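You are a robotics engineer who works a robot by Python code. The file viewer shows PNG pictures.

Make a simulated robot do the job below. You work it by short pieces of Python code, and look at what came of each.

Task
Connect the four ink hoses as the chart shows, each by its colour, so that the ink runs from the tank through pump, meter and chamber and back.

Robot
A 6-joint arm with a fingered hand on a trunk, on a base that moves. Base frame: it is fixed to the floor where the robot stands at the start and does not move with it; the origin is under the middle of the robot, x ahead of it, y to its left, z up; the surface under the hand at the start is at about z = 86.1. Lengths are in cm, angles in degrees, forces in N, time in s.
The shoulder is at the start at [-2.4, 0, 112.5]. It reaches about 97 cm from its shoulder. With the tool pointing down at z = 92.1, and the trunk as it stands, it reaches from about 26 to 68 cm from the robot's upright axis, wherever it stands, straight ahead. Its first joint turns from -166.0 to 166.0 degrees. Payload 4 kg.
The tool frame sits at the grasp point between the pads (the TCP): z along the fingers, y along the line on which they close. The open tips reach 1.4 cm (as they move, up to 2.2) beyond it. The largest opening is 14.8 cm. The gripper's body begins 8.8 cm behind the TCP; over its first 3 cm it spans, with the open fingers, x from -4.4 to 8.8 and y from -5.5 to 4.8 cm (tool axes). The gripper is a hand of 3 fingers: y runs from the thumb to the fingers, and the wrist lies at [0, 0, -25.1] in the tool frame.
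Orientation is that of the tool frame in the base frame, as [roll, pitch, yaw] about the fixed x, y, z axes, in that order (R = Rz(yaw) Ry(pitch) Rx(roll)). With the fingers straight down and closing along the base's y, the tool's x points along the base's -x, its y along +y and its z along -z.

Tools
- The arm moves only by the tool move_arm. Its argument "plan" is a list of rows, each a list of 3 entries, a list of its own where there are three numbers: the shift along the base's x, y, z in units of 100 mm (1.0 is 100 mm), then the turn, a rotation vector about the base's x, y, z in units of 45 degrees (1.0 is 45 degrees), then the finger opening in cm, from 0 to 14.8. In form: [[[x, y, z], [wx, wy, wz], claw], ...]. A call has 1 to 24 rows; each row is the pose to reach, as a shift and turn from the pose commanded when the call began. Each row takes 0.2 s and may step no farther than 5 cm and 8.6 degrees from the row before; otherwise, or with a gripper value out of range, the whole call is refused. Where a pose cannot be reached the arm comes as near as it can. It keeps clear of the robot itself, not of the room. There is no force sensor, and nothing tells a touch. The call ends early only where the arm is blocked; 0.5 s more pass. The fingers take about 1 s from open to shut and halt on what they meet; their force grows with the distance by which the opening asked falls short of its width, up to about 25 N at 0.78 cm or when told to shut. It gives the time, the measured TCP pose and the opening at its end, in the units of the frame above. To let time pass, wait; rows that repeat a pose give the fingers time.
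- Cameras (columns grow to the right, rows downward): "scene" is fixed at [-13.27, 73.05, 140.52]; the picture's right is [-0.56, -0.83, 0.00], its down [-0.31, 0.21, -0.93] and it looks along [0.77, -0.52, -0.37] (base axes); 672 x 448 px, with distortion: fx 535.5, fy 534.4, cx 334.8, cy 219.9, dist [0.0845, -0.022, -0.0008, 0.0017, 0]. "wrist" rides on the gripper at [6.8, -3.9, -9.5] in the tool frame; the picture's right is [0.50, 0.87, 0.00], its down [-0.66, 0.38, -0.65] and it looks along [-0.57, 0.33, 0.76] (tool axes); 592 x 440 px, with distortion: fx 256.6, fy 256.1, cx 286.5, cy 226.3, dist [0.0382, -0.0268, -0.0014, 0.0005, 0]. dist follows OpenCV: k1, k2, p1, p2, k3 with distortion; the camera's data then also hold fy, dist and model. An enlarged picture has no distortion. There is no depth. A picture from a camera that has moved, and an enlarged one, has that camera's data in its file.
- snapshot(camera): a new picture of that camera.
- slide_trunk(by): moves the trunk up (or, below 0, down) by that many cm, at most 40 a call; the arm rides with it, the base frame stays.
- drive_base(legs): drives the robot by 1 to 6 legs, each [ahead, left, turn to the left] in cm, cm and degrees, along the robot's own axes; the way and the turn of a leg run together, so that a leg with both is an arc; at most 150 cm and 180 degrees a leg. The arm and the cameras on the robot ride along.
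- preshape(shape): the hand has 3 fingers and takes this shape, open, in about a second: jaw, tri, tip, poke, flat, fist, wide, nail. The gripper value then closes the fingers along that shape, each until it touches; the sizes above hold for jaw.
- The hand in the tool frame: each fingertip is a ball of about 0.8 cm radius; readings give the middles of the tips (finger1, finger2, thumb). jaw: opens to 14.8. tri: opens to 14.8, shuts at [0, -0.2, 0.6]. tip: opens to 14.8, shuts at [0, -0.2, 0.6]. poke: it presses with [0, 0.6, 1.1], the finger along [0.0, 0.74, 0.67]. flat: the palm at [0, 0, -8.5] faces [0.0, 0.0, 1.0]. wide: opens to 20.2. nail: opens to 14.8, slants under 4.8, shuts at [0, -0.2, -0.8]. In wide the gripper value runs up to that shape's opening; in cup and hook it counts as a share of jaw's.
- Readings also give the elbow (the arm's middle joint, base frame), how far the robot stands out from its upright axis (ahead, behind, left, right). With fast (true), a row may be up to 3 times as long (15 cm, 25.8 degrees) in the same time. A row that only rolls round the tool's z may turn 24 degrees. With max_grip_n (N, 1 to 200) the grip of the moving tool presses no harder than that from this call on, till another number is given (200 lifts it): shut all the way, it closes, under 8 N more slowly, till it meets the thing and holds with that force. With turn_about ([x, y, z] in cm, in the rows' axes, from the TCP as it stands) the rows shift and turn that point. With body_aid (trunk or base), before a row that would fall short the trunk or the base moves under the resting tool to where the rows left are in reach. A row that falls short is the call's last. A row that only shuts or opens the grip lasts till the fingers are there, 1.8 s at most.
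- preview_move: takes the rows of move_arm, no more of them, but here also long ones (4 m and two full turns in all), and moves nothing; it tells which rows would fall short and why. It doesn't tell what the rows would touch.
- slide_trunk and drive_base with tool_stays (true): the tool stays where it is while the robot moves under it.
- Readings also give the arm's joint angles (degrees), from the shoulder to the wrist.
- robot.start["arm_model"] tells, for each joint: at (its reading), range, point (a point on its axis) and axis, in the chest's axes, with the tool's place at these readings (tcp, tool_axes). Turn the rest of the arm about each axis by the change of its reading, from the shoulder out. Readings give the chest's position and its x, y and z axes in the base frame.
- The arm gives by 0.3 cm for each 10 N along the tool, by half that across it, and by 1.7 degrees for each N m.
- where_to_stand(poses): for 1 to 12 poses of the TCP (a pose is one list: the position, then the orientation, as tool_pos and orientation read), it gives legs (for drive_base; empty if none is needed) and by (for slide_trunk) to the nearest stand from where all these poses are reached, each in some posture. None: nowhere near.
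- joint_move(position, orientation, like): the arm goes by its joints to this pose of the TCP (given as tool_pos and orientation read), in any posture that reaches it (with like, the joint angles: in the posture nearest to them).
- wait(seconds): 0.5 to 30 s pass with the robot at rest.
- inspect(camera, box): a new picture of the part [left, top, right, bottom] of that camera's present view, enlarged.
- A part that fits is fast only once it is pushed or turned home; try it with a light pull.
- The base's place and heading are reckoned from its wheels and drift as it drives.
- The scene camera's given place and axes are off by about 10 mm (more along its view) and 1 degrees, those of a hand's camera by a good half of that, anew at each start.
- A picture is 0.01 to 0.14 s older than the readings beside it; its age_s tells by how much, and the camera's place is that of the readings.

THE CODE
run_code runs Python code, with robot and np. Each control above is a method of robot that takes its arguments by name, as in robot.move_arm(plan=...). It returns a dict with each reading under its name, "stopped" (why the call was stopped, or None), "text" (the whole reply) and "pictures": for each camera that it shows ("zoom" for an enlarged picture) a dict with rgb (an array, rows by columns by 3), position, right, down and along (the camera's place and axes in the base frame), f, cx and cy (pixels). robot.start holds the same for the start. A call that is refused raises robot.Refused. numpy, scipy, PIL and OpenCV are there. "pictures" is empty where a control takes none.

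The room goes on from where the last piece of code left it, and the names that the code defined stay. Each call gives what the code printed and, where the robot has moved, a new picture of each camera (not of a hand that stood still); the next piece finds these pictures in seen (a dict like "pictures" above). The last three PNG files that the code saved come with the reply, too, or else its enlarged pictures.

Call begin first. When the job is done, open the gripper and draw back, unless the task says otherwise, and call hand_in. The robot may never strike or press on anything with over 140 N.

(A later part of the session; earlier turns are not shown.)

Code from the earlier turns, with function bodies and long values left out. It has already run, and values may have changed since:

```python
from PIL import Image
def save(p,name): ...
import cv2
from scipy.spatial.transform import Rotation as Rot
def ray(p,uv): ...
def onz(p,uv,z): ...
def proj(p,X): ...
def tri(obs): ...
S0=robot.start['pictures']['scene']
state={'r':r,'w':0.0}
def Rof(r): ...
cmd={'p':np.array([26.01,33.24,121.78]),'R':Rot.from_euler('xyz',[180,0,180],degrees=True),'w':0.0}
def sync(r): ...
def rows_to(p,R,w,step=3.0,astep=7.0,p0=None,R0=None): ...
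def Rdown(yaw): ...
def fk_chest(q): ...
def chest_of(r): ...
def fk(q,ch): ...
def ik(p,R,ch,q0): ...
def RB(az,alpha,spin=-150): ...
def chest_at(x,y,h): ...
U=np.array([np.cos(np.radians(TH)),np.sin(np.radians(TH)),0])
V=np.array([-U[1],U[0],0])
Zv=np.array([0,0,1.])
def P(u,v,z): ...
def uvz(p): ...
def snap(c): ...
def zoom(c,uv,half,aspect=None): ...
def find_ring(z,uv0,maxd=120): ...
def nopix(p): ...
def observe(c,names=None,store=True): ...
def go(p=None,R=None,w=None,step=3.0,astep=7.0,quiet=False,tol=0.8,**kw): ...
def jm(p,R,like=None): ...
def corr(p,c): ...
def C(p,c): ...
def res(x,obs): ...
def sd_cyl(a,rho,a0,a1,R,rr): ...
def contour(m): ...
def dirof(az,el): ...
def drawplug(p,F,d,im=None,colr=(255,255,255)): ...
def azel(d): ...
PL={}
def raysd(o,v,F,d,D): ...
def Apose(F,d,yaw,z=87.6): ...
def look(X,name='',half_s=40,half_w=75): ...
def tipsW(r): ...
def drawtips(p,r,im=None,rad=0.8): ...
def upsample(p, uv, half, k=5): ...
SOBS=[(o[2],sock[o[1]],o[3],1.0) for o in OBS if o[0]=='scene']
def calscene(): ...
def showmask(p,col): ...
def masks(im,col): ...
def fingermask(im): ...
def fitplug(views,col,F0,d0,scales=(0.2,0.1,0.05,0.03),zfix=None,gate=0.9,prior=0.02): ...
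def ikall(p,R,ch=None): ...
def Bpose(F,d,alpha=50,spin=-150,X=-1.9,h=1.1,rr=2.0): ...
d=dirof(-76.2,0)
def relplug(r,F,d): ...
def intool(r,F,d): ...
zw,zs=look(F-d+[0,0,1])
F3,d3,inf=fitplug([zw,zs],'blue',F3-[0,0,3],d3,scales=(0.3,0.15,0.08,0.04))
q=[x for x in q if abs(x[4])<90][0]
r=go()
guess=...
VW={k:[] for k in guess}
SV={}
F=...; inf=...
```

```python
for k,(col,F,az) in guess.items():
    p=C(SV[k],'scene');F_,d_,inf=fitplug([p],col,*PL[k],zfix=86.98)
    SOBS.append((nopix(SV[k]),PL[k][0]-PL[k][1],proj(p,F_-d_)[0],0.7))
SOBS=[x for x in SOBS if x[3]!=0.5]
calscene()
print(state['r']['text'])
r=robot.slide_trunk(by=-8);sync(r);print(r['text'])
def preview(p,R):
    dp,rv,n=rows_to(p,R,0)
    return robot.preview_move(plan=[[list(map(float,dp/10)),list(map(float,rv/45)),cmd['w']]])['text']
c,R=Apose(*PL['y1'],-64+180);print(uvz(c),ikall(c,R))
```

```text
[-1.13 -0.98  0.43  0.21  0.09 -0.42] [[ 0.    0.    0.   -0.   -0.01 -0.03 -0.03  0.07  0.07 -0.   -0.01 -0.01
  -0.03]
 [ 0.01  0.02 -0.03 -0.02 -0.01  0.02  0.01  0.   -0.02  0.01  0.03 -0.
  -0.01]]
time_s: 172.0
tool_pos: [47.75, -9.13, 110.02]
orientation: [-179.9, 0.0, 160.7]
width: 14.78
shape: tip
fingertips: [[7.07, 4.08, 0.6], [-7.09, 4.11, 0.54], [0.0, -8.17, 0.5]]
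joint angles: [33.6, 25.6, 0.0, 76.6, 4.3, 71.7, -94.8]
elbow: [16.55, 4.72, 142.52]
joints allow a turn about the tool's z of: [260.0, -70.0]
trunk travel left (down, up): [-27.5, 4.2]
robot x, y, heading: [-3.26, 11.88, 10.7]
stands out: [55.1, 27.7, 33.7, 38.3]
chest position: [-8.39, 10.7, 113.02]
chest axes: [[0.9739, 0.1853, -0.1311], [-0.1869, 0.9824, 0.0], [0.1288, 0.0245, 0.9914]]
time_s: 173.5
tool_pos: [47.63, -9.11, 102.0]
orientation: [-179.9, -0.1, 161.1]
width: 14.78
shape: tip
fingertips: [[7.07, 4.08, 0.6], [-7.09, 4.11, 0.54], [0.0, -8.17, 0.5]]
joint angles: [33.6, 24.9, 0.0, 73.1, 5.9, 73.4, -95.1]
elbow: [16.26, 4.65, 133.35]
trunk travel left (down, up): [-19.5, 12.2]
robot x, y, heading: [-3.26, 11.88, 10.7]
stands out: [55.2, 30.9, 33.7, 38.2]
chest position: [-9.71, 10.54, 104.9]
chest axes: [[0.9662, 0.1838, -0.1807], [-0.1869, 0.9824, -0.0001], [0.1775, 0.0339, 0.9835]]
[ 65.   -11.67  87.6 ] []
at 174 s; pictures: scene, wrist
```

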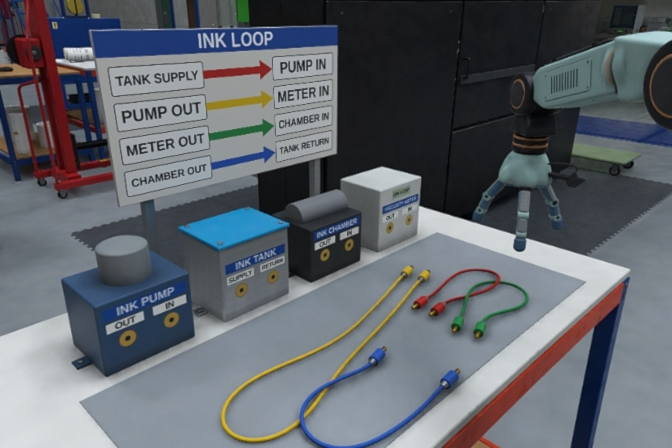

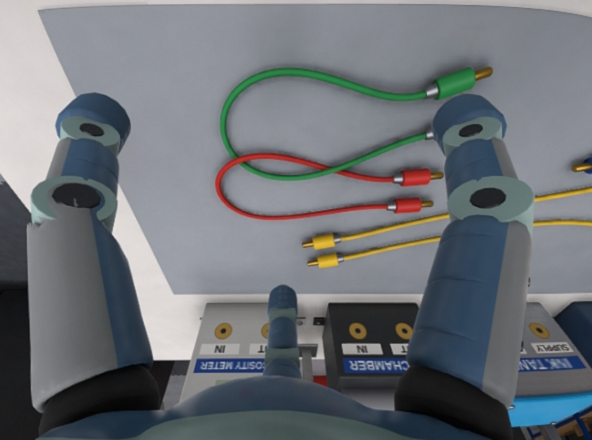

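```python
r=robot.slide_trunk(by=8);sync(r);print(r['chest position'],r['trunk travel left (down, up)'])
def lean(c,R,deg,toward=None):
    # lean the wrist toward the robot, about the tips' centre
    rb=np.array(state['r']['robot x, y, heading'][:2]+[0]) if toward is None else toward
    h=c-rb;h[2]=0;h/=np.linalg.norm(h);Q=Rot.from_rotvec(np.cross(h,Zv)*deg,degrees=True)
    tip=c+R.apply([0,0,0.55]);R2=Q*R
    return tip-R2.apply([0,0,0.55]),R2
c,R=Apose(*PL['y1'],-64+180,z=87.8)
for dg in(0,3,5,8):
    c2,R2=lean(c,R,dg);print(dg,R2.apply([0,0,1]),ikall(c2,R2),ikall(c2+[0,0,5],R2))
c,R=Apose(*PL['y1'],-64,z=87.8)
for dg in(0,3,5,8):
    c2,R2=lean(c,R,dg);print(dg,ikall(c2,R2))
```

```text
[-8.62, 10.67, 112.84] [-27.5, 4.2]
0 [-0. -0. -1.] [array([ 19.09,  76.73,   0.  ,  12.08,   2.48,  83.97, 145.58])] []
3 [ 0.05 -0.01 -1.  ] [array([ 19.07,  66.38,   0.  ,  33.69,   2.58,  69.81, 145.09])] [array([ 19.25,  63.21,   0.  ,  31.91,   2.54,  74.75, 145.14])]
5 [ 0.09 -0.01 -1.  ] [array([ 19.06,  63.28,   0.  ,  40.25,   2.64,  64.35, 144.93])] [array([ 19.24,  59.85,   0.  ,  38.92,   2.59,  69.11, 144.98])]
8 [ 0.14 -0.02 -0.99] [array([ 19.04,  59.73,   0.  ,  47.91,   2.76,  57.23, 144.73])] [array([ 19.22,  56.07,   0.  ,  46.91,   2.68,  61.91, 144.78])]
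0 []
3 [array([ 18.68,  70.08,   0.  ,  25.93,   2.47,  73.83, -34.32])]
5 [array([ 18.66,  65.86,   0.  ,  34.82,   2.53,  67.16, -34.52])]
8 [array([ 18.64,  61.68,   0.  ,  43.8 ,   2.64,  59.37, -34.74])]
at 175 s; pictures: scene, wrist
```

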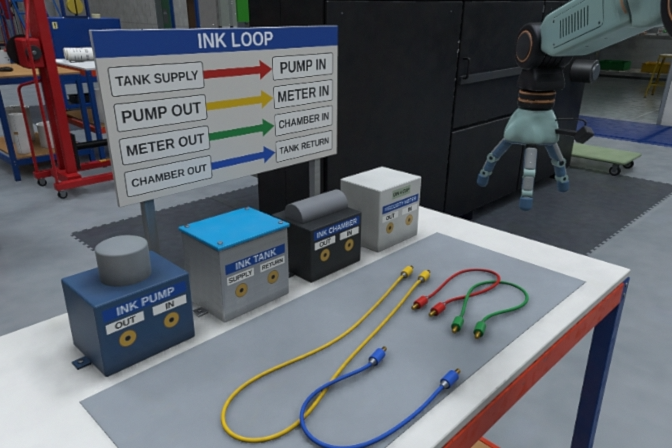

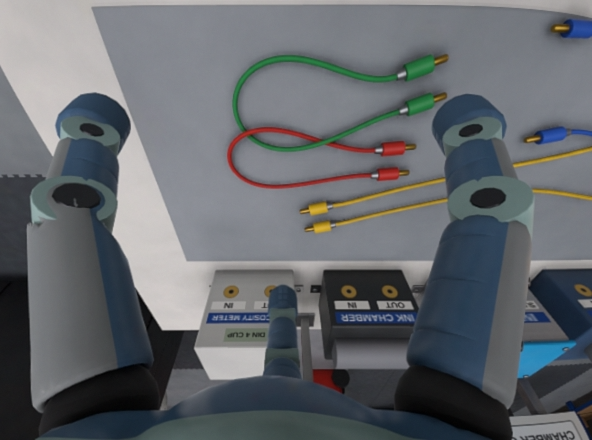

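```python
def ortho(name='o.png',p=None,z=86.4,ur=(28,84),vr=(-48,76),k=7):
    p=C(snap('scene'),'scene') if p is None else p
    uu=ur[1]-np.arange((ur[1]-ur[0])*k)/k; vv=vr[1]-np.arange((vr[1]-vr[0])*k)/k
    X=uu[:,None,None]*U+vv[None,:,None]*V+Zv*z-p['position']
    x=X@p['right']/(X@p['along']);y=X@p['down']/(X@p['along']);k1,k2,p1,p2,_=p['dist'];r2=x*x+y*y;g=1+k1*r2+k2*r2*r2
    mx=(x*g+2*p1*x*y+p2*(r2+2*x*x))*p['f']+p['cx'];my=(y*g+p1*(r2+2*y*y)+2*p2*x*y)*p['fy']+p['cy']
    im=cv2.remap(p['rgb'],mx.astype(np.float32),my.astype(np.float32),cv2.INTER_CUBIC)
    for u in range(30,ur[1],10):
        yy=int((ur[1]-u)*k);im[yy,::4]=255;cv2.putText(im,str(u),(2,yy-2),0,0.4,(255,0,255))
    for v in range(-40,vr[1],10):
        xx=int((vr[1]-v)*k);im[::4,xx]=255;cv2.putText(im,str(v),(xx+2,im.shape[0]-4),0,0.4,(255,0,255))
    Image.fromarray(im).save(name)
ortho()
c,R=lean(*Apose(*PL['y1'],116,z=87.82),4)
go(P(55,-12,106),Rdown(50),w=4.8,astep=8)
go(P(58,-12,102),R)
r=go(c+[0,0,5]); r=go(c+[0,0,2.2],step=1.5)
zw,zs=look(c)
F_,d_,inf=fitplug([zw],'yellow',*PL['y1'],zfix=86.98);print(uvz(F_),azel(d_),inf); print(relplug(r,F_,d_))
```

```text
at uvz [ 55.16 -11.96 106.  ] err [0.16 0.04 0.  ] rot err [0.08 0.06 0.2 ] w 4.54 q [23.2, 37.5, 0.0, 60.8, 3.1, 74.7, -153.2]
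STOPPED/SHORT None
time_s: 178.4
tool_pos: [57.47, -0.97, 104.94]
orientation: [-179.0, -0.6, -109.8]
width: 4.82
shape: tip
fingertips: [[2.64, 1.63, 0.56], [-2.74, 1.49, 0.57], [-0.02, -3.15, 0.61]]
joint angles: [22.4, 38.7, 0.0, 60.5, 2.2, 72.7, -172.3]
elbow: [23.55, 6.4, 135.73]
out of reach, approached as far as the arm can: row 4 (row 4: joint 6 at its end (1 is at the shoulder); short by 0.4 cm and 6.0 degrees)
joints allow a turn about the tool's z of: [340.0, 0.0]
trunk travel left (down, up): [-27.5, 4.2]
robot x, y, heading: [-3.26, 11.88, 10.7]
stands out: [63.8, 27.8, 33.7, 34.4]
chest position: [-8.38, 10.72, 112.8]
chest axes: [[0.9737, 0.1853, -0.1324], [-0.1869, 0.9824, -0.0001], [0.1301, 0.0249, 0.9912]]
at uvz [ 56.23 -11.92 104.94] err [-1.77  0.08  2.94] rot err [  2.04   2.08 -45.78] w 4.82 q [22.4, 38.7, 0.0, 60.5, 2.2, 72.7, -172.3]
Traceback (most recent call last):
  File "code32", line 17, in <module>
    go(P(58,-12,102),R)
    ~~^^^^^^^^^^^^^^^^^
  File "code9", line 17, in go
    if not ok: raise RuntimeError('move short')
               ^^^^^^^^^^^^^^^^^^^^^^^^^^^^^^^^
RuntimeError: move short
at 178 s; pictures: scene, wrist, o.png
```

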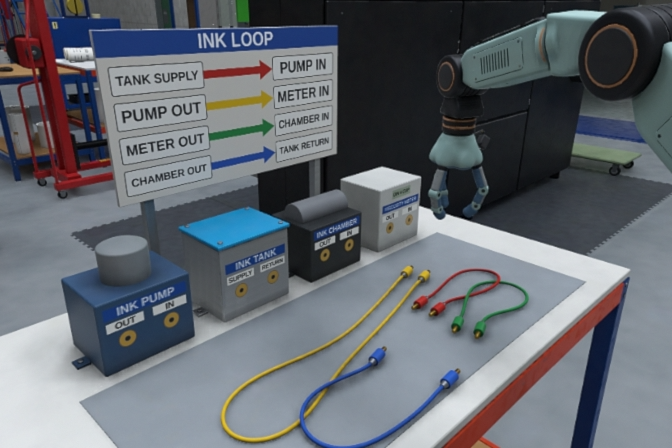

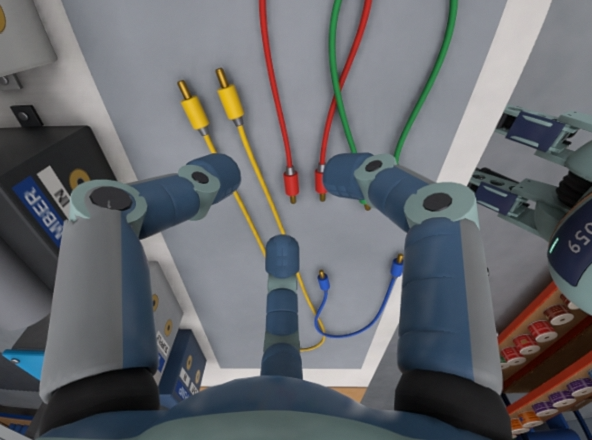

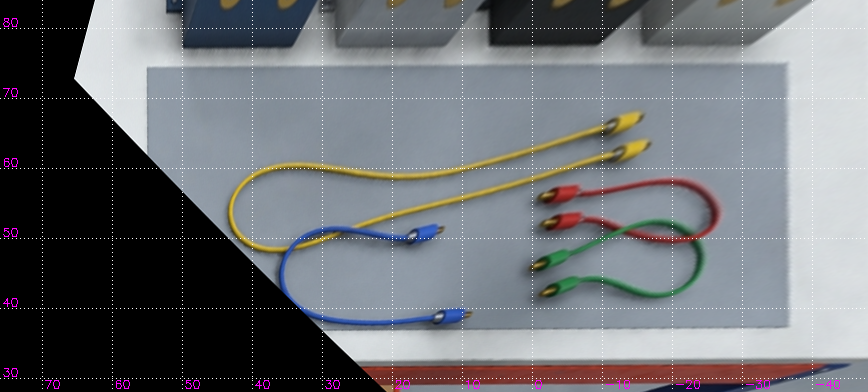

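```python
def spin(deg):
    # roll about the tool's own z (positive raises joint 7 reading)
    ax=cmd['R'].apply([0,0,1]);n=int(np.ceil(abs(deg)/15))
    plan=[[[0,0,0],list(map(float,ax*deg*(i+1)/n/45)),float(cmd['w'])] for i in range(n)]
    r=robot.move_arm(plan=plan);cmd['R']=Rot.from_rotvec(ax*deg,degrees=True)*cmd['R'];state['r']=r
    if r['stopped'] or 'short' in r['text']: print(r['text']);sync(r)
    print(r['joint angles']);return r
spin(160);spin(150)
go(P(58,-12,102),R)
r=go(c+[0,0,5]); r=go(c+[0,0,2.2],step=1.5)
zw,zs=look(c)
F_,d_,inf=fitplug([zw],'yellow',*PL['y1'],zfix=86.98);print(uvz(F_),azel(d_),inf); print(relplug(r,F_,d_))
```

```text
[22.4, 39.4, 0.0, 59.3, 2.1, 73.9, -12.3]
[22.5, 38.7, 0.0, 60.6, 2.7, 72.6, 137.4]
at uvz [ 58.02 -11.94 101.83] err [ 0.02  0.06 -0.17] rot err [ 0.07 -0.31 -0.02] w 4.82 q [22.2, 40.6, 0.0, 62.0, 3.5, 66.1, 141.6]
at uvz [ 64.87 -11.6   92.57] err [-0.09  0.05 -0.25] rot err [ 0.07 -0.31 -0.02] w 4.82 q [19.3, 60.6, 0.0, 37.7, 2.8, 70.3, 144.9]
at uvz [ 64.98 -11.66  89.74] err [ 0.02 -0.01 -0.28] rot err [ 0.17 -0.29 -0.02] w 4.82 q [19.2, 62.5, 0.0, 38.5, 2.9, 67.6, 144.8]
[ 65.87 -12.75  86.99] (-65.1, -0.1) (148, 0.031)
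[[ 1.42 -2.15  2.19]
 [-3.96 -2.1   1.99]
 [-1.33  2.58  2.34]]
at 186 s; pictures: scene, wrist, w.png, s.png
```

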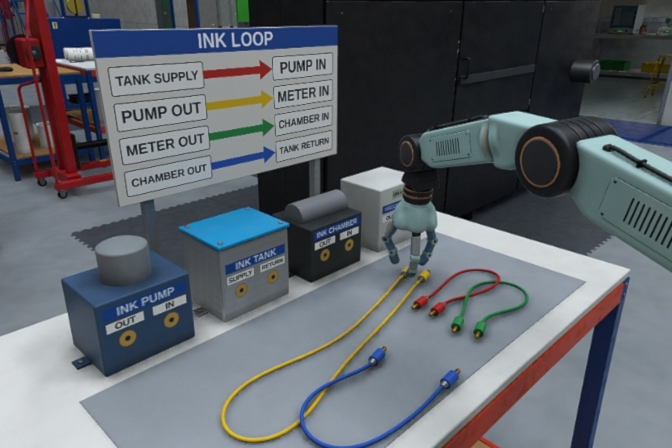

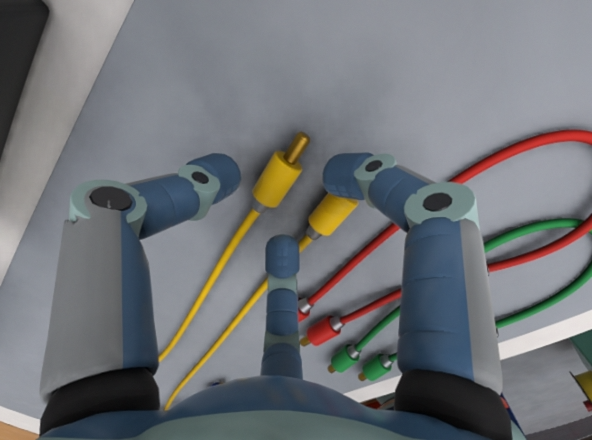

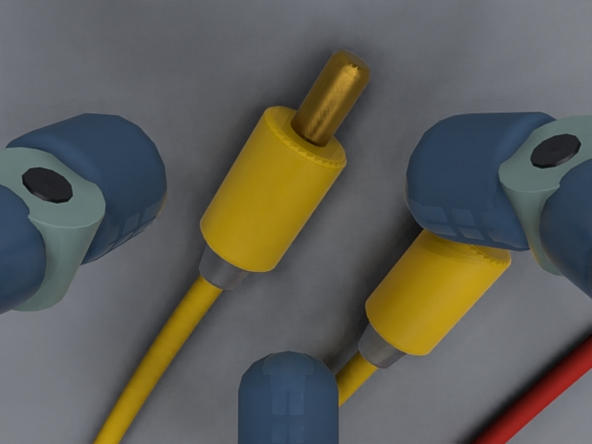

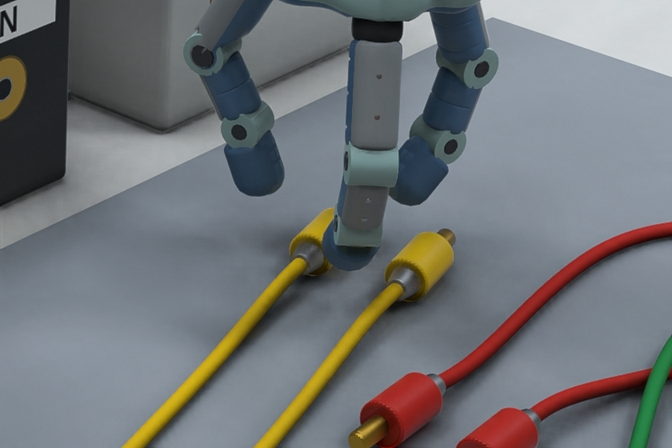

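```python
r=go(w=4.4);r=go()
lowest=relplug(r,F_,d_)[:,2].min()
r=go(cmd['p']-[0,0,lowest-0.2],step=0.7); print(relplug(r,F_,d_))
r=go(w=0,max_grip_n=8); r=robot.wait(seconds=0.7); print(r['width'],r['fingertips'])
r=go(cmd['p']+[0,0,3.0],step=0.7); print(r['fingertips'])
zw,zs=look(c+[0,0,3])
```

```text
at uvz [ 64.99 -11.67  89.78] err [ 0.02 -0.02 -0.24] rot err [ 0.07 -0.31 -0.02] w 4.14 q [19.2, 62.4, 0.0, 38.6, 2.9, 67.5, 144.8]
at uvz [ 64.99 -11.67  89.78] err [ 0.02 -0.02 -0.24] rot err [ 0.07 -0.31 -0.02] w 4.22 q [19.2, 62.4, 0.0, 38.6, 2.9, 67.5, 144.8]
at uvz [ 64.97 -11.65  88.04] err [ 0.01  0.   -0.23] rot err [ 0.07 -0.31 -0.02] w 4.27 q [19.2, 63.7, 0.0, 38.9, 2.9, 66.0, 144.8]
[[ 1.29 -1.9   0.52]
 [-3.79 -2.1   0.25]
 [-1.29  2.4   0.67]]
at uvz [ 64.98 -11.65  88.08] err [ 0.02 -0.   -0.19] rot err [ 0.1  -0.41 -0.02] w 2.04 q [19.2, 63.7, 0.0, 38.9, 2.9, 65.9, 144.8]
2.04 [[1.72, 1.08, 0.64], [-1.59, 1.01, 0.48], [-0.02, -1.68, 0.57]]
at uvz [ 64.9  -11.54  91.16] err [-0.06  0.12 -0.11] rot err [ 0.1  -0.41 -0.02] w 2.04 q [19.3, 61.3, 0.0, 38.7, 2.9, 68.5, 144.8]
[[1.65, 0.9, 0.54], [-1.61, 0.87, 0.5], [-0.02, -1.68, 0.57]]
at 192 s; pictures: scene, wrist, w.png, s.png
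```

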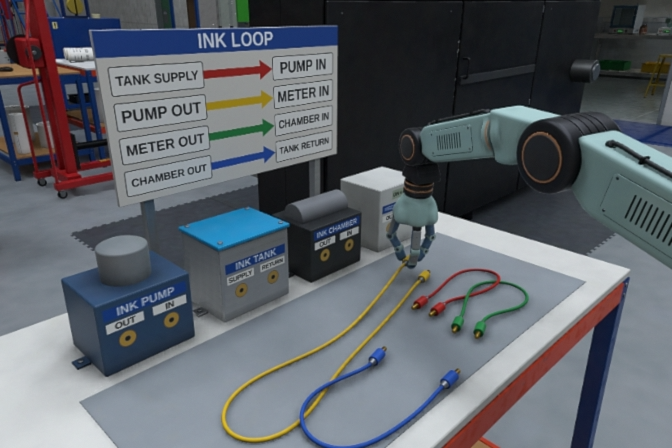

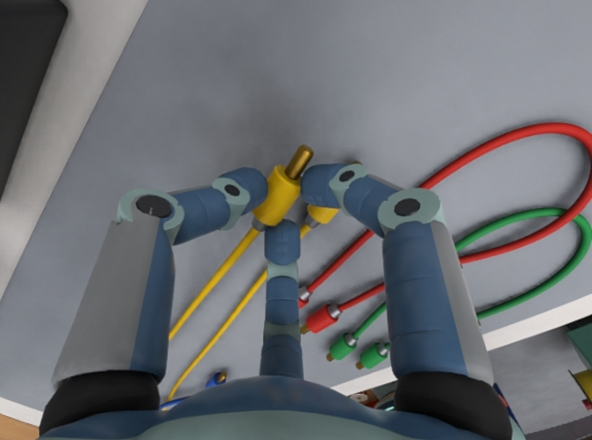

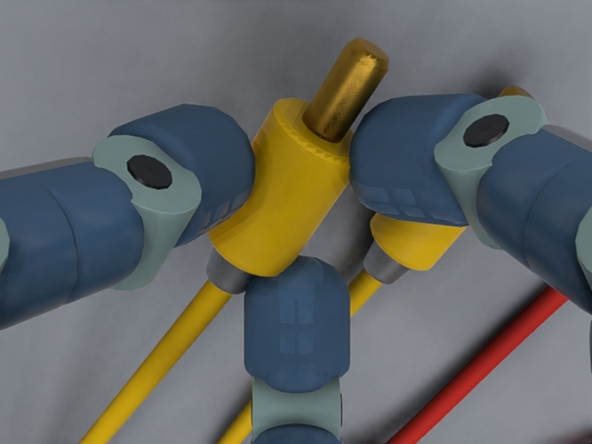

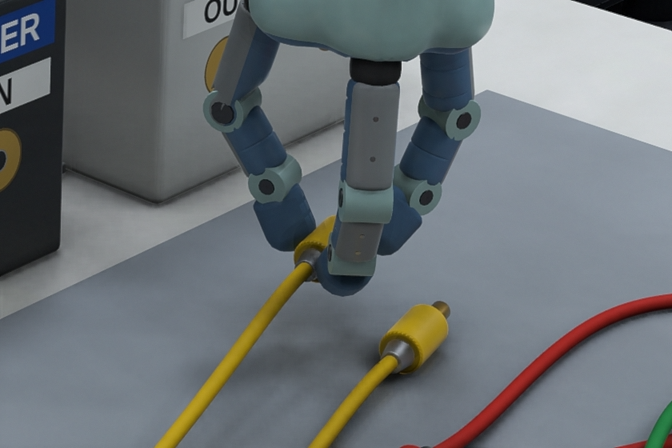

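```python
def RA(head,tilt,yaw0):
    # vertical grip whose plug points to azimuth head; yaw0 = tool yaw minus plug azimuth; tilt raises the pin
    return Rot.from_euler('z',head,degrees=True)*Rot.from_euler('y',-tilt,degrees=True)*Rdown(yaw0)
go(P(62,-5,98),RA(-55,5,180),step=2,max_grip_n=10)
go(P(59,5,107),RA(-35,12,180),step=2)
s1=snap('scene');save(s1,'a.png')
go(P(57,18,118),RA(-10,20,180),step=2)
s1=snap('scene');save(s1,'b.png')
r=go(P(55,35,126),RA(11,30,180),step=2);print(r['fingertips'])
```

```text
at uvz [61.93 -4.9  97.76] err [-0.07  0.1  -0.24] rot err [ 0.08 -0.18  0.02] w 1.84 q [13.4, 46.2, 0.0, 57.5, -2.2, 65.6, 143.4]
at uvz [ 59.05   5.05 106.83] err [ 0.05  0.05 -0.17] rot err [ 0.2  -0.35  0.18] w 1.85 q [3.3, 28.6, 0.0, 75.4, -8.5, 59.6, 136.2]
at uvz [ 56.97  17.97 117.7 ] err [-0.03 -0.03 -0.3 ] rot err [ 0.47 -0.07  0.27] w 1.85 q [-10.6, 16.1, 0.0, 79.3, -12.9, 60.3, 125.6]
at uvz [ 54.84  35.07 125.88] err [-0.16  0.07 -0.12] rot err [0.26 0.4  0.15] w 1.91 q [-29.4, 13.4, 0.0, 74.1, -19.5, 60.2, 123.9]
[[1.61, 0.9, 0.59], [-1.61, 0.87, 0.5], [0.0, -1.65, 0.65]]
at 201 s; pictures: scene, wrist, a.png, b.png
```

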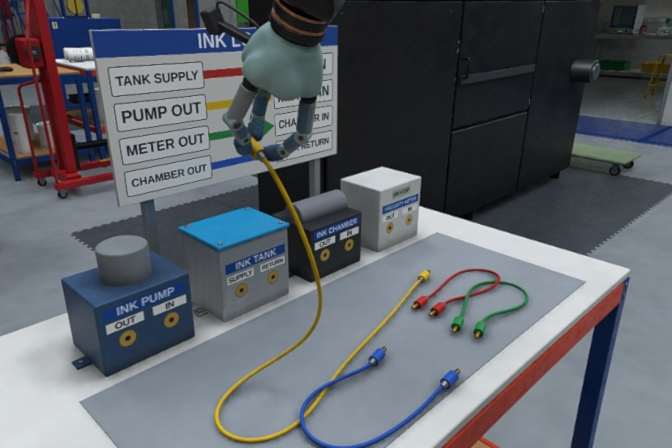

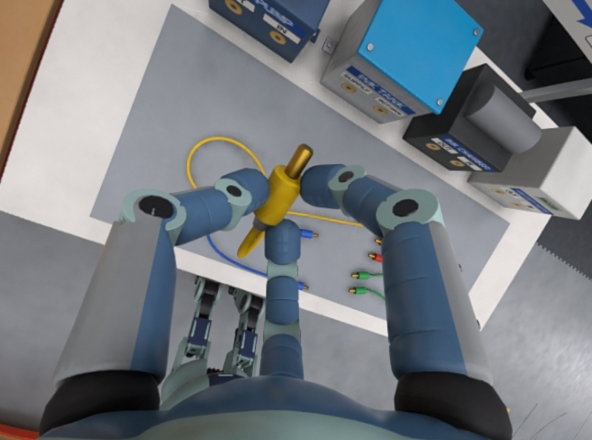

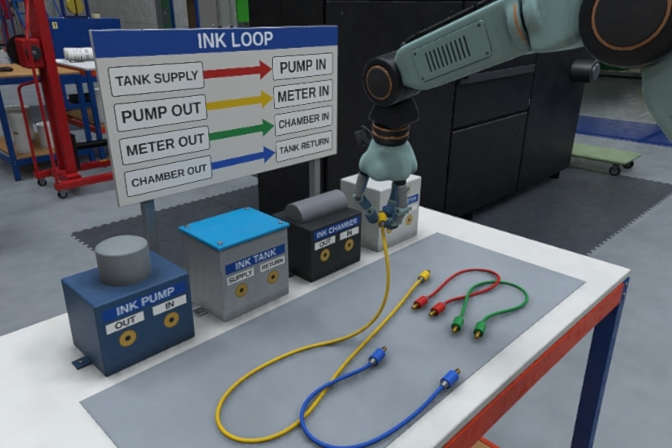

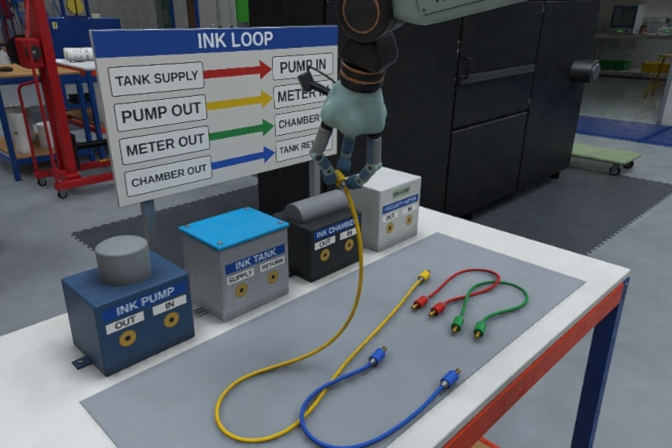

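```python
r=go(P(54,50,133),RA(21,42,180),step=2);save(snap('scene'),'a.png')
r=go(P(50,66,131),RA(35,50,180),step=2);print(r['fingertips'])
```

```text
at uvz [ 53.98  50.08 132.87] err [-0.02  0.08 -0.13] rot err [-0.02  0.1   0.1 ] w 1.9 q [-44.9, 20.1, 0.0, 59.3, -30.5, 60.9, 129.3]
at uvz [ 49.9   66.02 130.92] err [-0.1   0.02 -0.08] rot err [-0.06 -0.03  0.32] w 1.92 q [-56.3, 29.2, 0.0, 53.9, -36.8, 51.4, 131.5]
[[1.66, 0.89, 0.58], [-1.62, 0.91, 0.5], [0.0, -1.65, 0.65]]
at 206 s; pictures: scene, wrist, a.png
```

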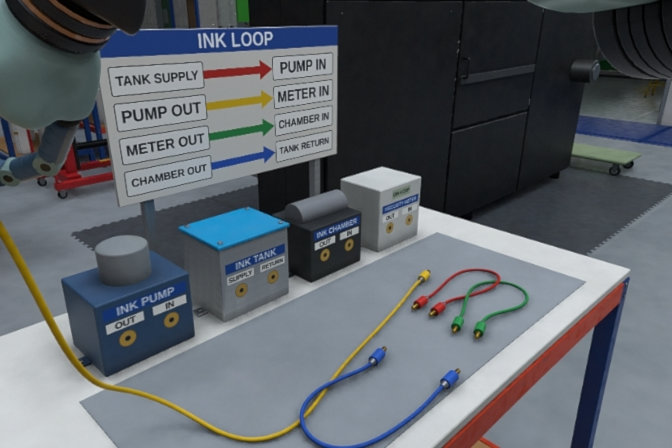

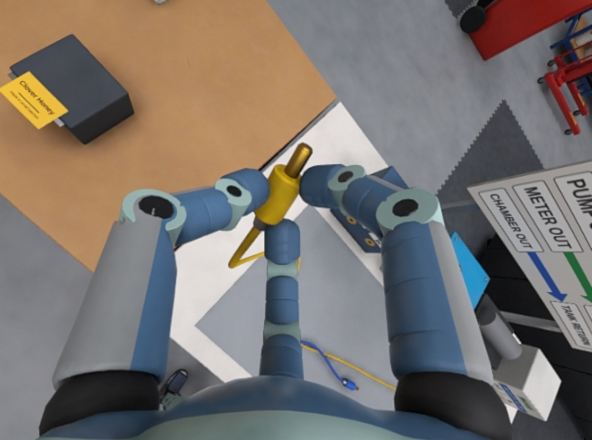

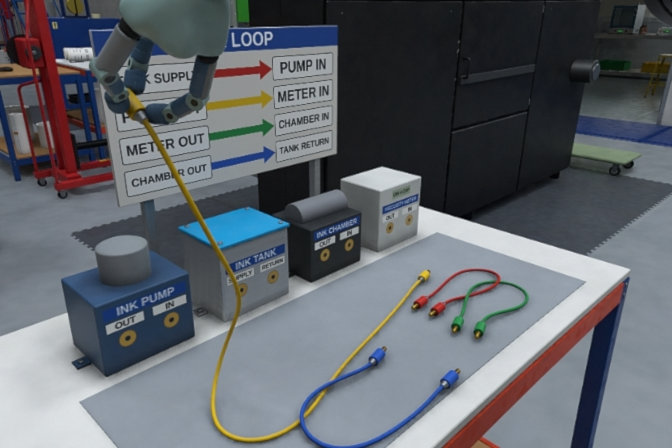

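```python
r=go(P(50,70,118),RA(45,42,180),step=2);save(snap('scene'),'a.png')
r=go(P(47,68,104),RA(50,28,180),step=2);print(r['fingertips'])
```

```text
at uvz [ 49.99  70.02 117.93] err [-0.01  0.02 -0.07] rot err [-0.05  0.21  0.17] w 1.92 q [-53.7, 37.2, 0.0, 56.6, -25.3, 43.3, 119.3]
at uvz [ 46.88  68.11 103.84] err [-0.12  0.11 -0.16] rot err [ 0.34  0.14 -0.01] w 1.9 q [-51.3, 42.4, 0.0, 64.5, -15.8, 41.5, 109.8]
[[1.66, 0.89, 0.58], [-1.62, 0.91, 0.5], [0.0, -1.65, 0.65]]
at 211 s; pictures: scene, wrist, a.png
```

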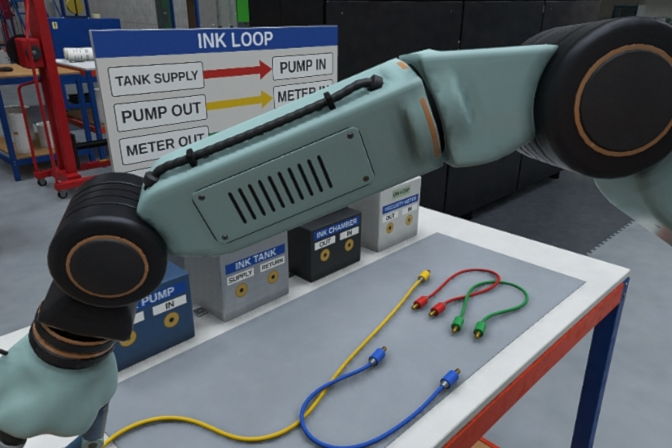

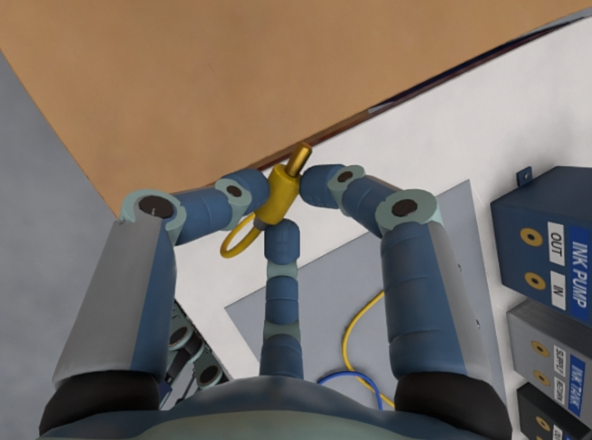

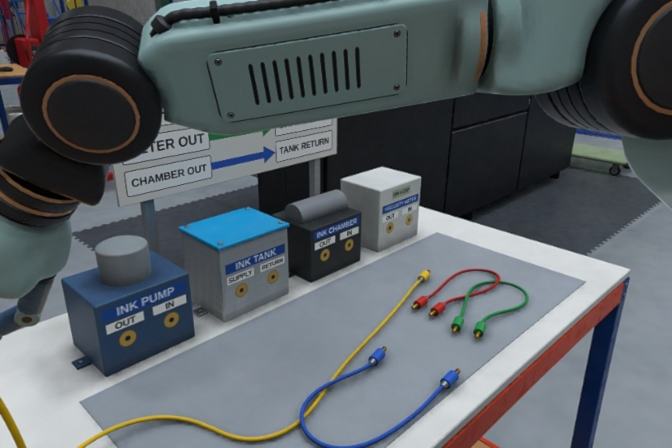

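```python
w=C(seen['wrist'],'wrist')
print(uvz(onz(w,[(120,222),(370,110),(560,18),(470,181),(225,306),(345,340),(380,293)],86.1)))
r=go(P(54,63,97),RA(30,20,180),step=2)
```

```text
[[32.73 69.7  86.1 ]
 [63.33 69.26 86.1 ]
 [93.06 69.84 86.1 ]
 [74.89 54.66 86.1 ]
 [37.2  54.96 86.1 ]
 [49.5  40.33 86.1 ]
 [57.13 44.91 86.1 ]]
at uvz [53.91 63.08 96.91] err [-0.09  0.08 -0.09] rot err [-0.09 -0.03  0.37] w 1.9 q [-45.5, 55.9, 0.0, 46.2, -16.8, 55.2, 122.3]
at 212 s; pictures: scene, wrist
```

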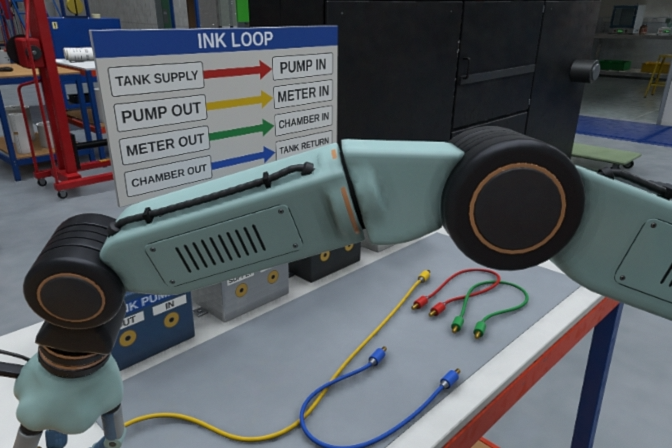

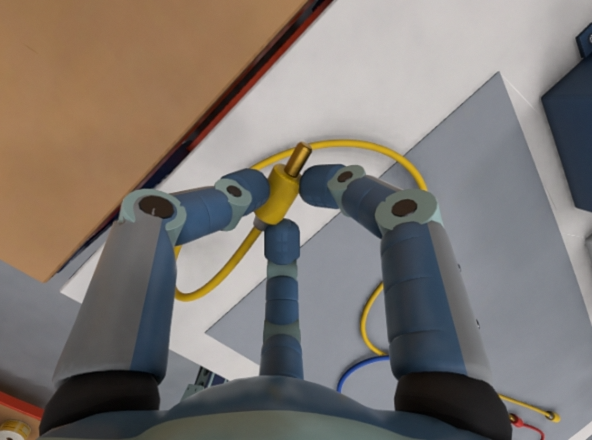

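```python
def RL(p,head,deg,yaw0=180): return lean(np.array(p,float),Rdown(head+yaw0),deg)[1]
path=[(P(50,66,112),35,38),(P(50,64,133),25,48),(P(62,54,126),-20,45),(P(66,44,113),-50,35),(P(65,34,100),-62,20),(P(63,26,91),-62,4)]
for p,h,dg in path: print(uvz(p),ikall(p,RL(p,h,dg)))
for p,h,dg in path[:2]: r=go(p,RL(p,h,dg),step=2)
save(snap('scene'),'a.png')
```

```text
[ 50.  66. 112.] [array([-47.35,  33.45,   0.  ,  70.04,  -8.37,  33.49, 116.34])]
[ 50.  64. 133.] [array([-48.19,  23.91,   0.  ,  56.28,  -7.52,  46.74, 123.9 ])]
[ 62.  54. 126.] [array([-35.25,  29.94,   0.  ,  54.48,  -5.68,  44.39, 156.38])]
[ 66.  44. 113.] []
[ 65.  34. 100.] []
[63. 26. 91.] []
at uvz [ 49.99  66.08 111.99] err [-0.01  0.08 -0.01] rot err [0.17 0.12 0.37] w 1.87 q [-47.0, 33.7, 0.0, 70.0, -7.2, 33.2, 115.0]
at uvz [ 50.14  64.18 132.89] err [ 0.14  0.18 -0.11] rot err [ 0.09 -0.04  0.15] w 1.87 q [-47.9, 24.0, 0.0, 56.6, -7.0, 46.2, 123.4]
at 217 s; pictures: scene, wrist, a.png
```

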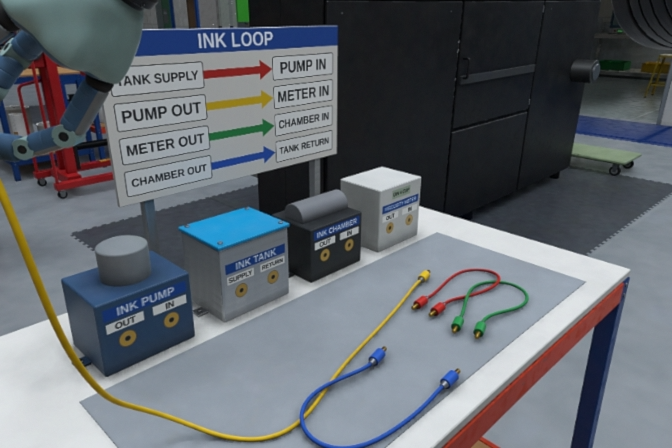

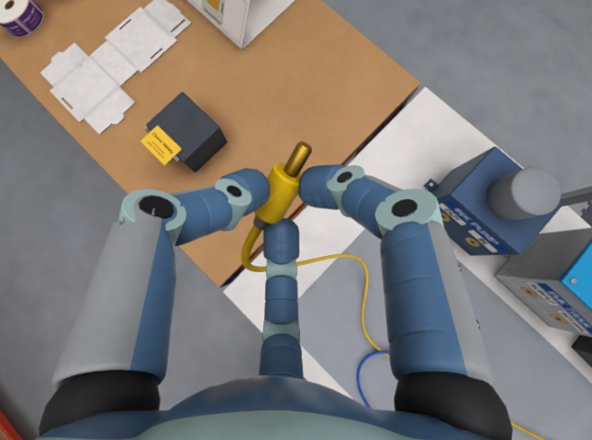

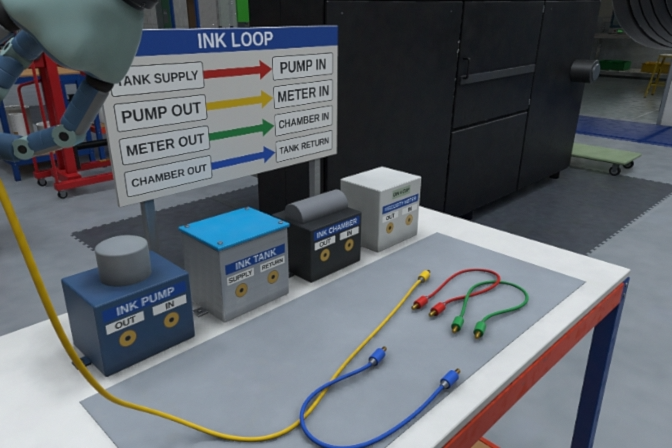

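```python
path=[(P(60,62,126),-10,48),(P(66,52,116),-30,42),(P(67,42,106),-38,30)]
for p,h,dg in path: print(uvz(p),ikall(p,RL(p,h,dg)))
for i,(p,h,dg) in enumerate(path): 
    r=go(p,RL(p,h,dg),step=2); save(snap('scene'),'p%d.png'%i)
```

```text
[ 60.  62. 126.] [array([-40.95,  35.19,   0.  ,  47.56,  -6.19,  43.5 , 151.84])]
[ 66.  52. 116.] [array([-31.64,  36.75,   0.  ,  56.97,  -5.37,  37.82, 163.64])]
[ 67.  42. 106.] [array([-24.13,  39.74,   0.  ,  62.2 ,  -4.14,  41.15, 164.27])]
at uvz [ 60.03  62.07 125.76] err [ 0.03  0.07 -0.24] rot err [ 0.27 -0.19  0.36] w 1.91 q [-40.7, 35.2, 0.0, 48.2, -5.6, 42.7, 151.2]
at uvz [ 65.99  52.03 115.78] err [-0.01  0.03 -0.22] rot err [ 0.08 -0.03  0.41] w 1.91 q [-31.5, 37.0, 0.0, 57.0, -4.9, 37.5, 163.0]
at uvz [ 67.01  42.01 105.72] err [ 0.01  0.01 -0.28] rot err [ 0.   -0.18  0.03] w 0.35 q [-24.0, 40.0, 0.0, 62.2, -3.9, 40.6, 163.8]
at 224 s; pictures: scene, wrist, p0.png, p1.png, p2.png
```

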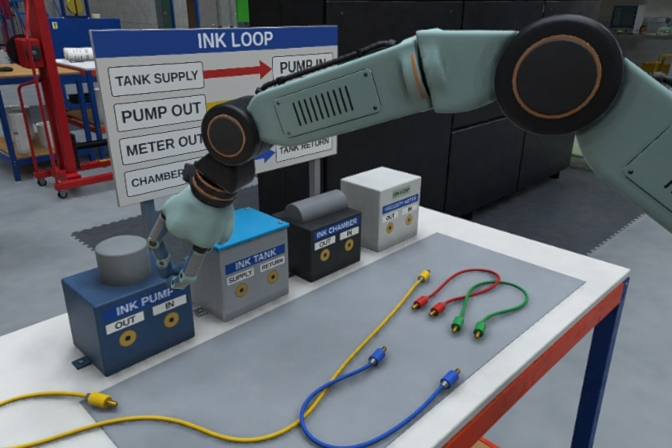

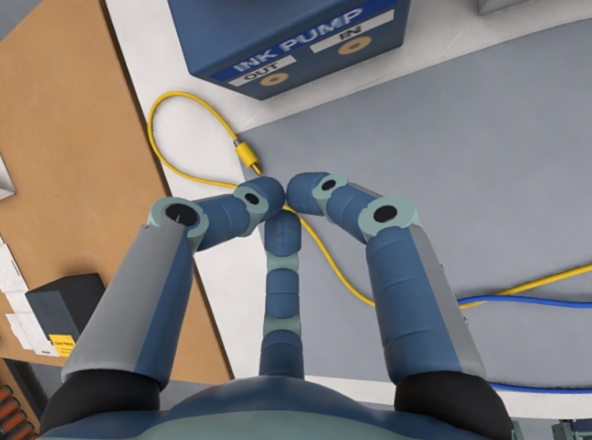

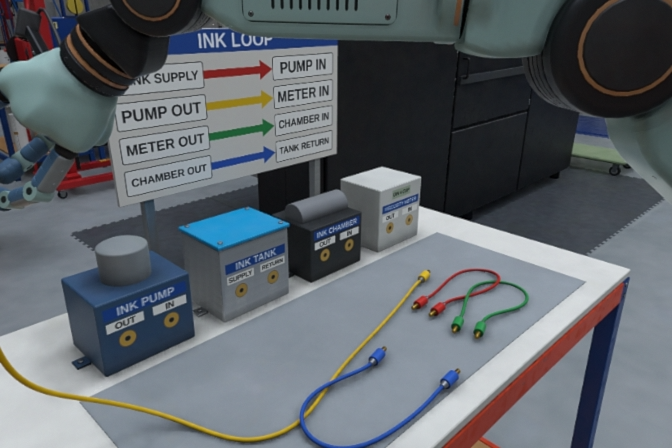

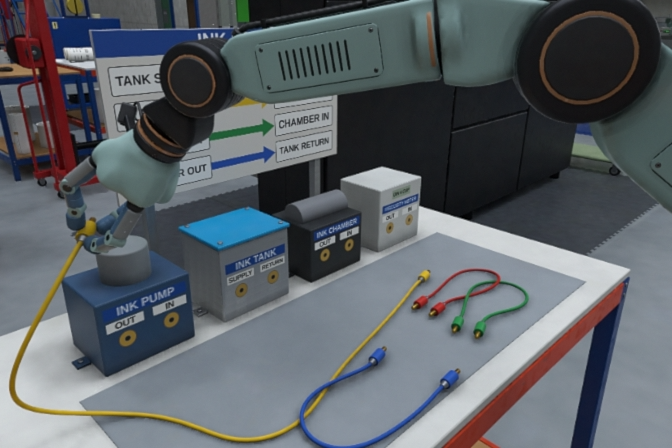

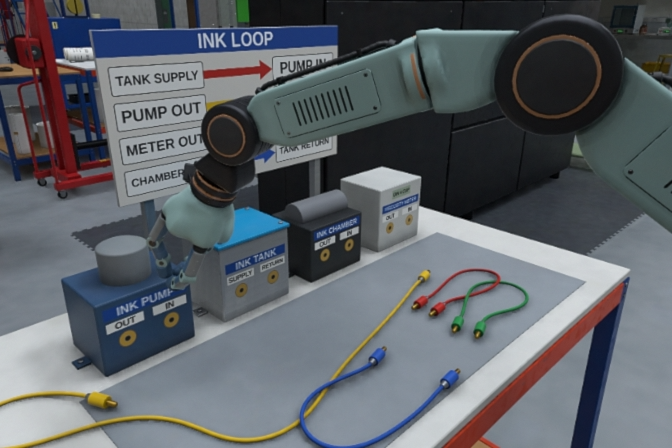

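```python
w=C(seen['wrist'],'wrist'); print(uvz(onz(w,[(260,173),(247,155),(235,138),(175,93),(150,130),(200,180),(300,220),(370,302)],86.7)))
def Apick(name,col,yaw,dg=0,wopen=4.4,force=8):
    F,d=PL[name]
    c,R=lean(*Apose(F,d,yaw,z=87.82),dg)
    go(c+[0,0,6],R,w=wopen,quiet=True); r=go(c+[0,0,2.4],step=1.5)
    zw,zs=look(c)
    F_,d_,inf=fitplug([zw],col,F,d,zfix=86.98,scales=(0.3,0.15,0.06,0.03));print(uvz(F_),azel(d_),inf)
    rel=relplug(r,F_,d_);print(rel)
    PL[name]=(F_,d_)
    return rel
go(P(60,25,110),RL(P(60,25,110),-45,15),w=4.4)
go(P(57,-10,104),Rdown(116))
rel=Apick('y2','yellow',116,3)
```

```text
[[69.29 52.18 86.7 ]
 [71.87 53.32 86.7 ]
 [74.27 54.35 86.7 ]
 [81.8  61.2  86.7 ]
 [78.78 67.32 86.7 ]
 [70.37 61.61 86.7 ]
 [62.3  48.32 86.7 ]
 [50.13 41.61 86.7 ]]
at uvz [ 59.92  25.09 109.94] err [-0.08  0.09 -0.06] rot err [0.13 0.01 0.19] w 4.45 q [-12.3, 26.5, 0.0, 74.6, -1.7, 56.4, 158.3]
at uvz [ 57.01  -9.8  103.81] err [ 0.01  0.2  -0.19] rot err [ 0.39 -0.31  0.1 ] w 4.46 q [20.8, 40.0, 0.0, 59.7, 3.4, 73.0, 143.0]
at uvz [ 61.22 -12.55  90.04] err [ 0.08  0.11 -0.18] rot err [0.29 0.08 0.14] w 4.46 q [21.1, 55.4, 0.0, 52.9, 3.3, 61.8, 142.3]
[ 62.15 -13.74  86.99] (-64.8, -0.2) (171, 0.035)
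[[ 1.23 -2.02  2.44]
 [-3.94 -2.05  2.28]
 [-1.47  2.41  2.52]]
at 234 s; pictures: scene, wrist, w.png, s.png
```

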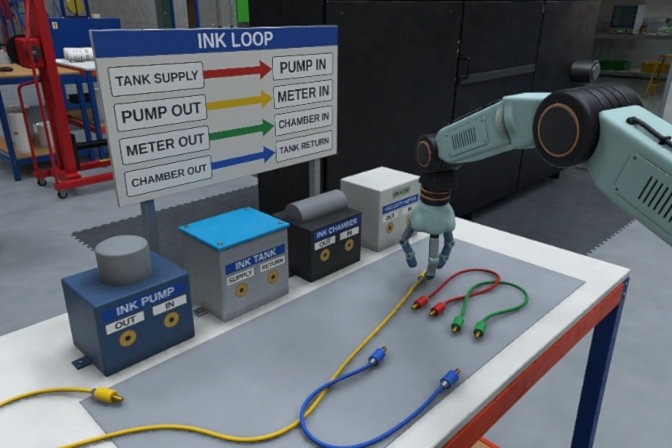

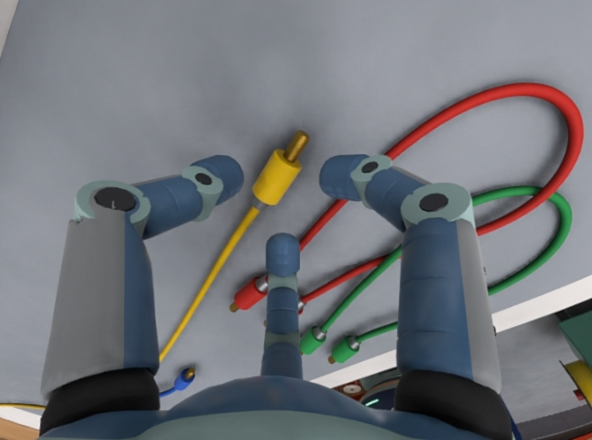

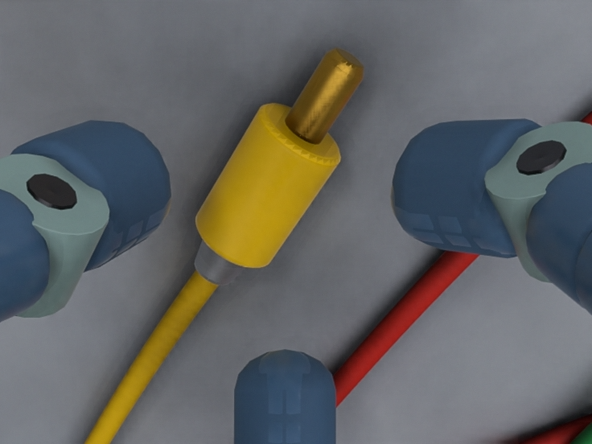

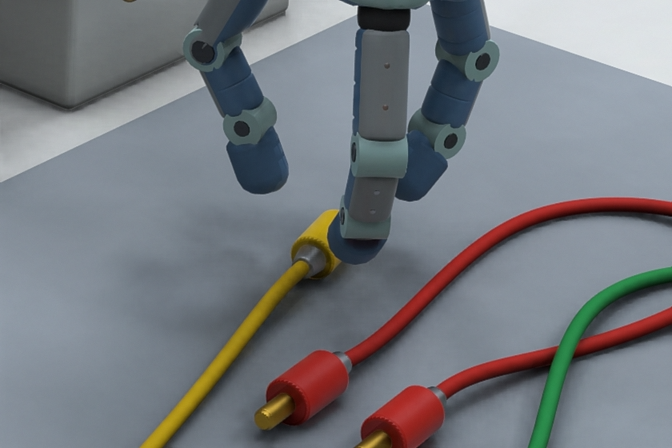

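```python
def Agrip(rel,force=8,low=0.15):
    r=go(cmd['p']-[0,0,rel[:,2].min()-low],step=0.7)
    state['zgrip']=cmd['p'][2]
    r=go(w=0,max_grip_n=force,quiet=True); r=robot.wait(seconds=0.5); print(r['width'],r['fingertips'])
    r=go(cmd['p']+[0,0,1.5],step=0.7,quiet=True); print(r['width'],r['fingertips'])
def Adrop(p,R,wopen=4.4,up=5):
    p=np.array(p,float);p[2]=state['zgrip']+0.2
    r=go(p+[0,0,1.2],R,step=1.5,astep=4,quiet=True); print(r['width'],r['fingertips'])
    go(p,step=0.6); go(w=wopen,quiet=True); go(quiet=True); go(p+[0,0,up],step=1.5,quiet=True)
Agrip(rel)
p=cmd['p']+U*4.8+V*0.5
Adrop(p,RL(p,-66,6))
zw,zs=look(p)
F,d=PL['y2'];F=F+U*4.8+V*0.5
F_,d_,inf=fitplug([zw],'yellow',F,d,zfix=86.98,scales=(0.6,0.3,0.15,0.06,0.03));print(uvz(F_),azel(d_),inf)
PL['y2']=(F_,d_)
c,R=Bpose(F_,d_);print(ikall(c,R))
```

```text
at uvz [ 61.17 -12.64  87.79] err [ 0.03  0.02 -0.3 ] rot err [0.19 0.05 0.14] w 4.46 q [21.0, 57.0, 0.0, 53.2, 3.3, 59.8, 142.3]
2.36 [[1.23, 0.82, 0.44], [-1.24, 0.88, 0.52], [-0.06, -2.04, 0.53]]
2.24 [[1.35, 0.78, 0.49], [-1.41, 0.76, 0.49], [0.03, -1.97, 0.69]]
2.24 [[1.35, 0.78, 0.49], [-1.41, 0.76, 0.49], [0.03, -1.97, 0.69]]
at uvz [ 66.02 -12.21  88.12] err [ 0.09 -0.05 -0.17] rot err [ 0.17 -0.44  0.17] w 2.24 q [19.4, 64.4, 0.0, 37.5, 3.0, 64.5, 146.4]
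[ 67.11 -13.47  86.99] (-58.3, -0.2) (201, 0.032)
[array([  5.35,  57.16,   0.  ,  68.13, 109.98, -46.28,  -4.78])]
at 243 s; pictures: scene, wrist, w.png, s.png
```

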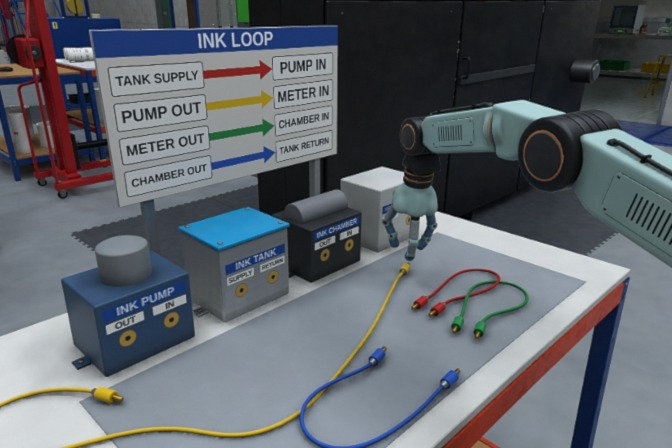

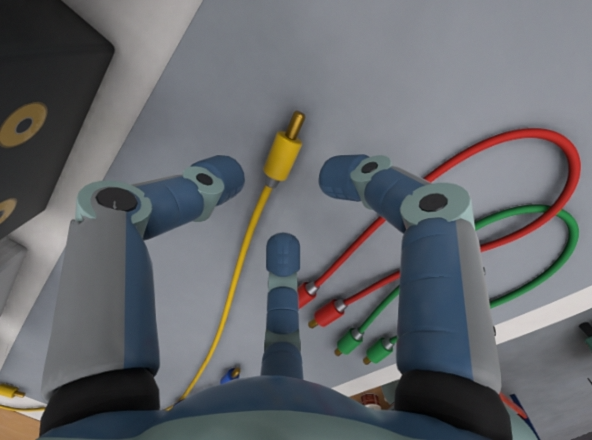

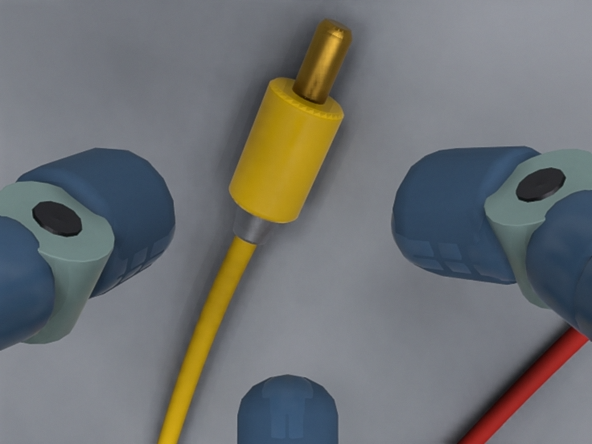

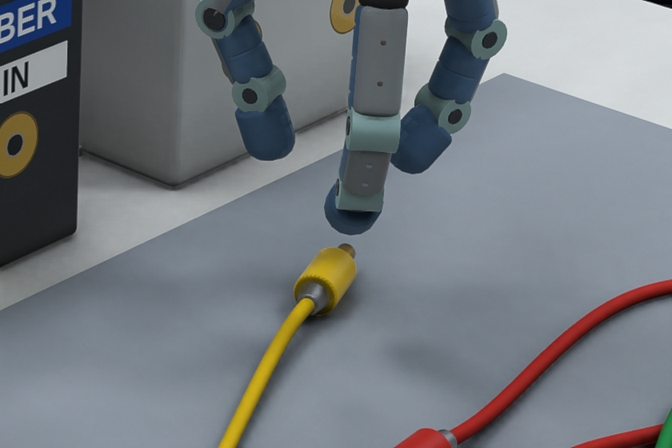

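```python
def toPosture(p,R,neg=True,via=None):
    qs=ikall(p,R); qs=[x for x in qs if (x[5]<0)==neg]; print(qs)
    return jm(p,R,qs[0])
def Bhover(name,col,alpha=50,spin_=-150,X=-1.85):
    F,d=PL[name];c,R=Bpose(F,d,alpha,spin_,X)
    go(c+[0,0,6],R,w=3.6,quiet=True); r=go(c+[0,0,2.0],step=1.5); r=go(quiet=True)
    zw,zs=look(F-d)
    F_,d_,inf=fitplug([zw],col,F,d,zfix=86.98,scales=(0.3,0.15,0.06,0.03));print(uvz(F_),azel(d_),inf)
    Image.fromarray(drawplug(zw,F_,d_)).save('w.png')
    rel=relplug(r,F_,d_);print(rel)
    PL[name]=(F_,d_);return rel
go(P(52,-8,112),Rdown(116))
toPosture(P(54,-10,112),R)
rel=Bhover('y2','yellow')
```

```text
at uvz [ 51.85  -7.88 111.85] err [-0.15  0.12 -0.15] rot err [ 0.13 -0.48 -0.  ] w 4.41 q [21.1, 26.8, 0.0, 69.9, 3.2, 75.8, 143.1]
[array([  4.89,  18.85,   0.  ,  97.87, 117.14, -50.07, -15.11])]
jm at [ 54.03  -9.85 111.98] err [ 0.03  0.15 -0.02] [-0.09  0.   -0.1 ] [4.6, 18.8, 0.0, 97.8, 117.3, -50.5, -15.1] None
at uvz [ 66.56 -11.99  90.28] err [ 0.02 -0.04 -0.04] rot err [-0.02 -0.03 -0.24] w 3.48 q [5.3, 54.9, 0.0, 68.9, 111.4, -47.0, -6.5]
[ 67.16 -13.58  86.98] (-57.4, -0.1) (147, 0.015)
[[ 0.32 -0.02  4.89]
 [-2.09 -2.3   1.96]
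 [-2.05  2.26  1.96]]
at 252 s; pictures: scene, wrist, s.png, w.png
```

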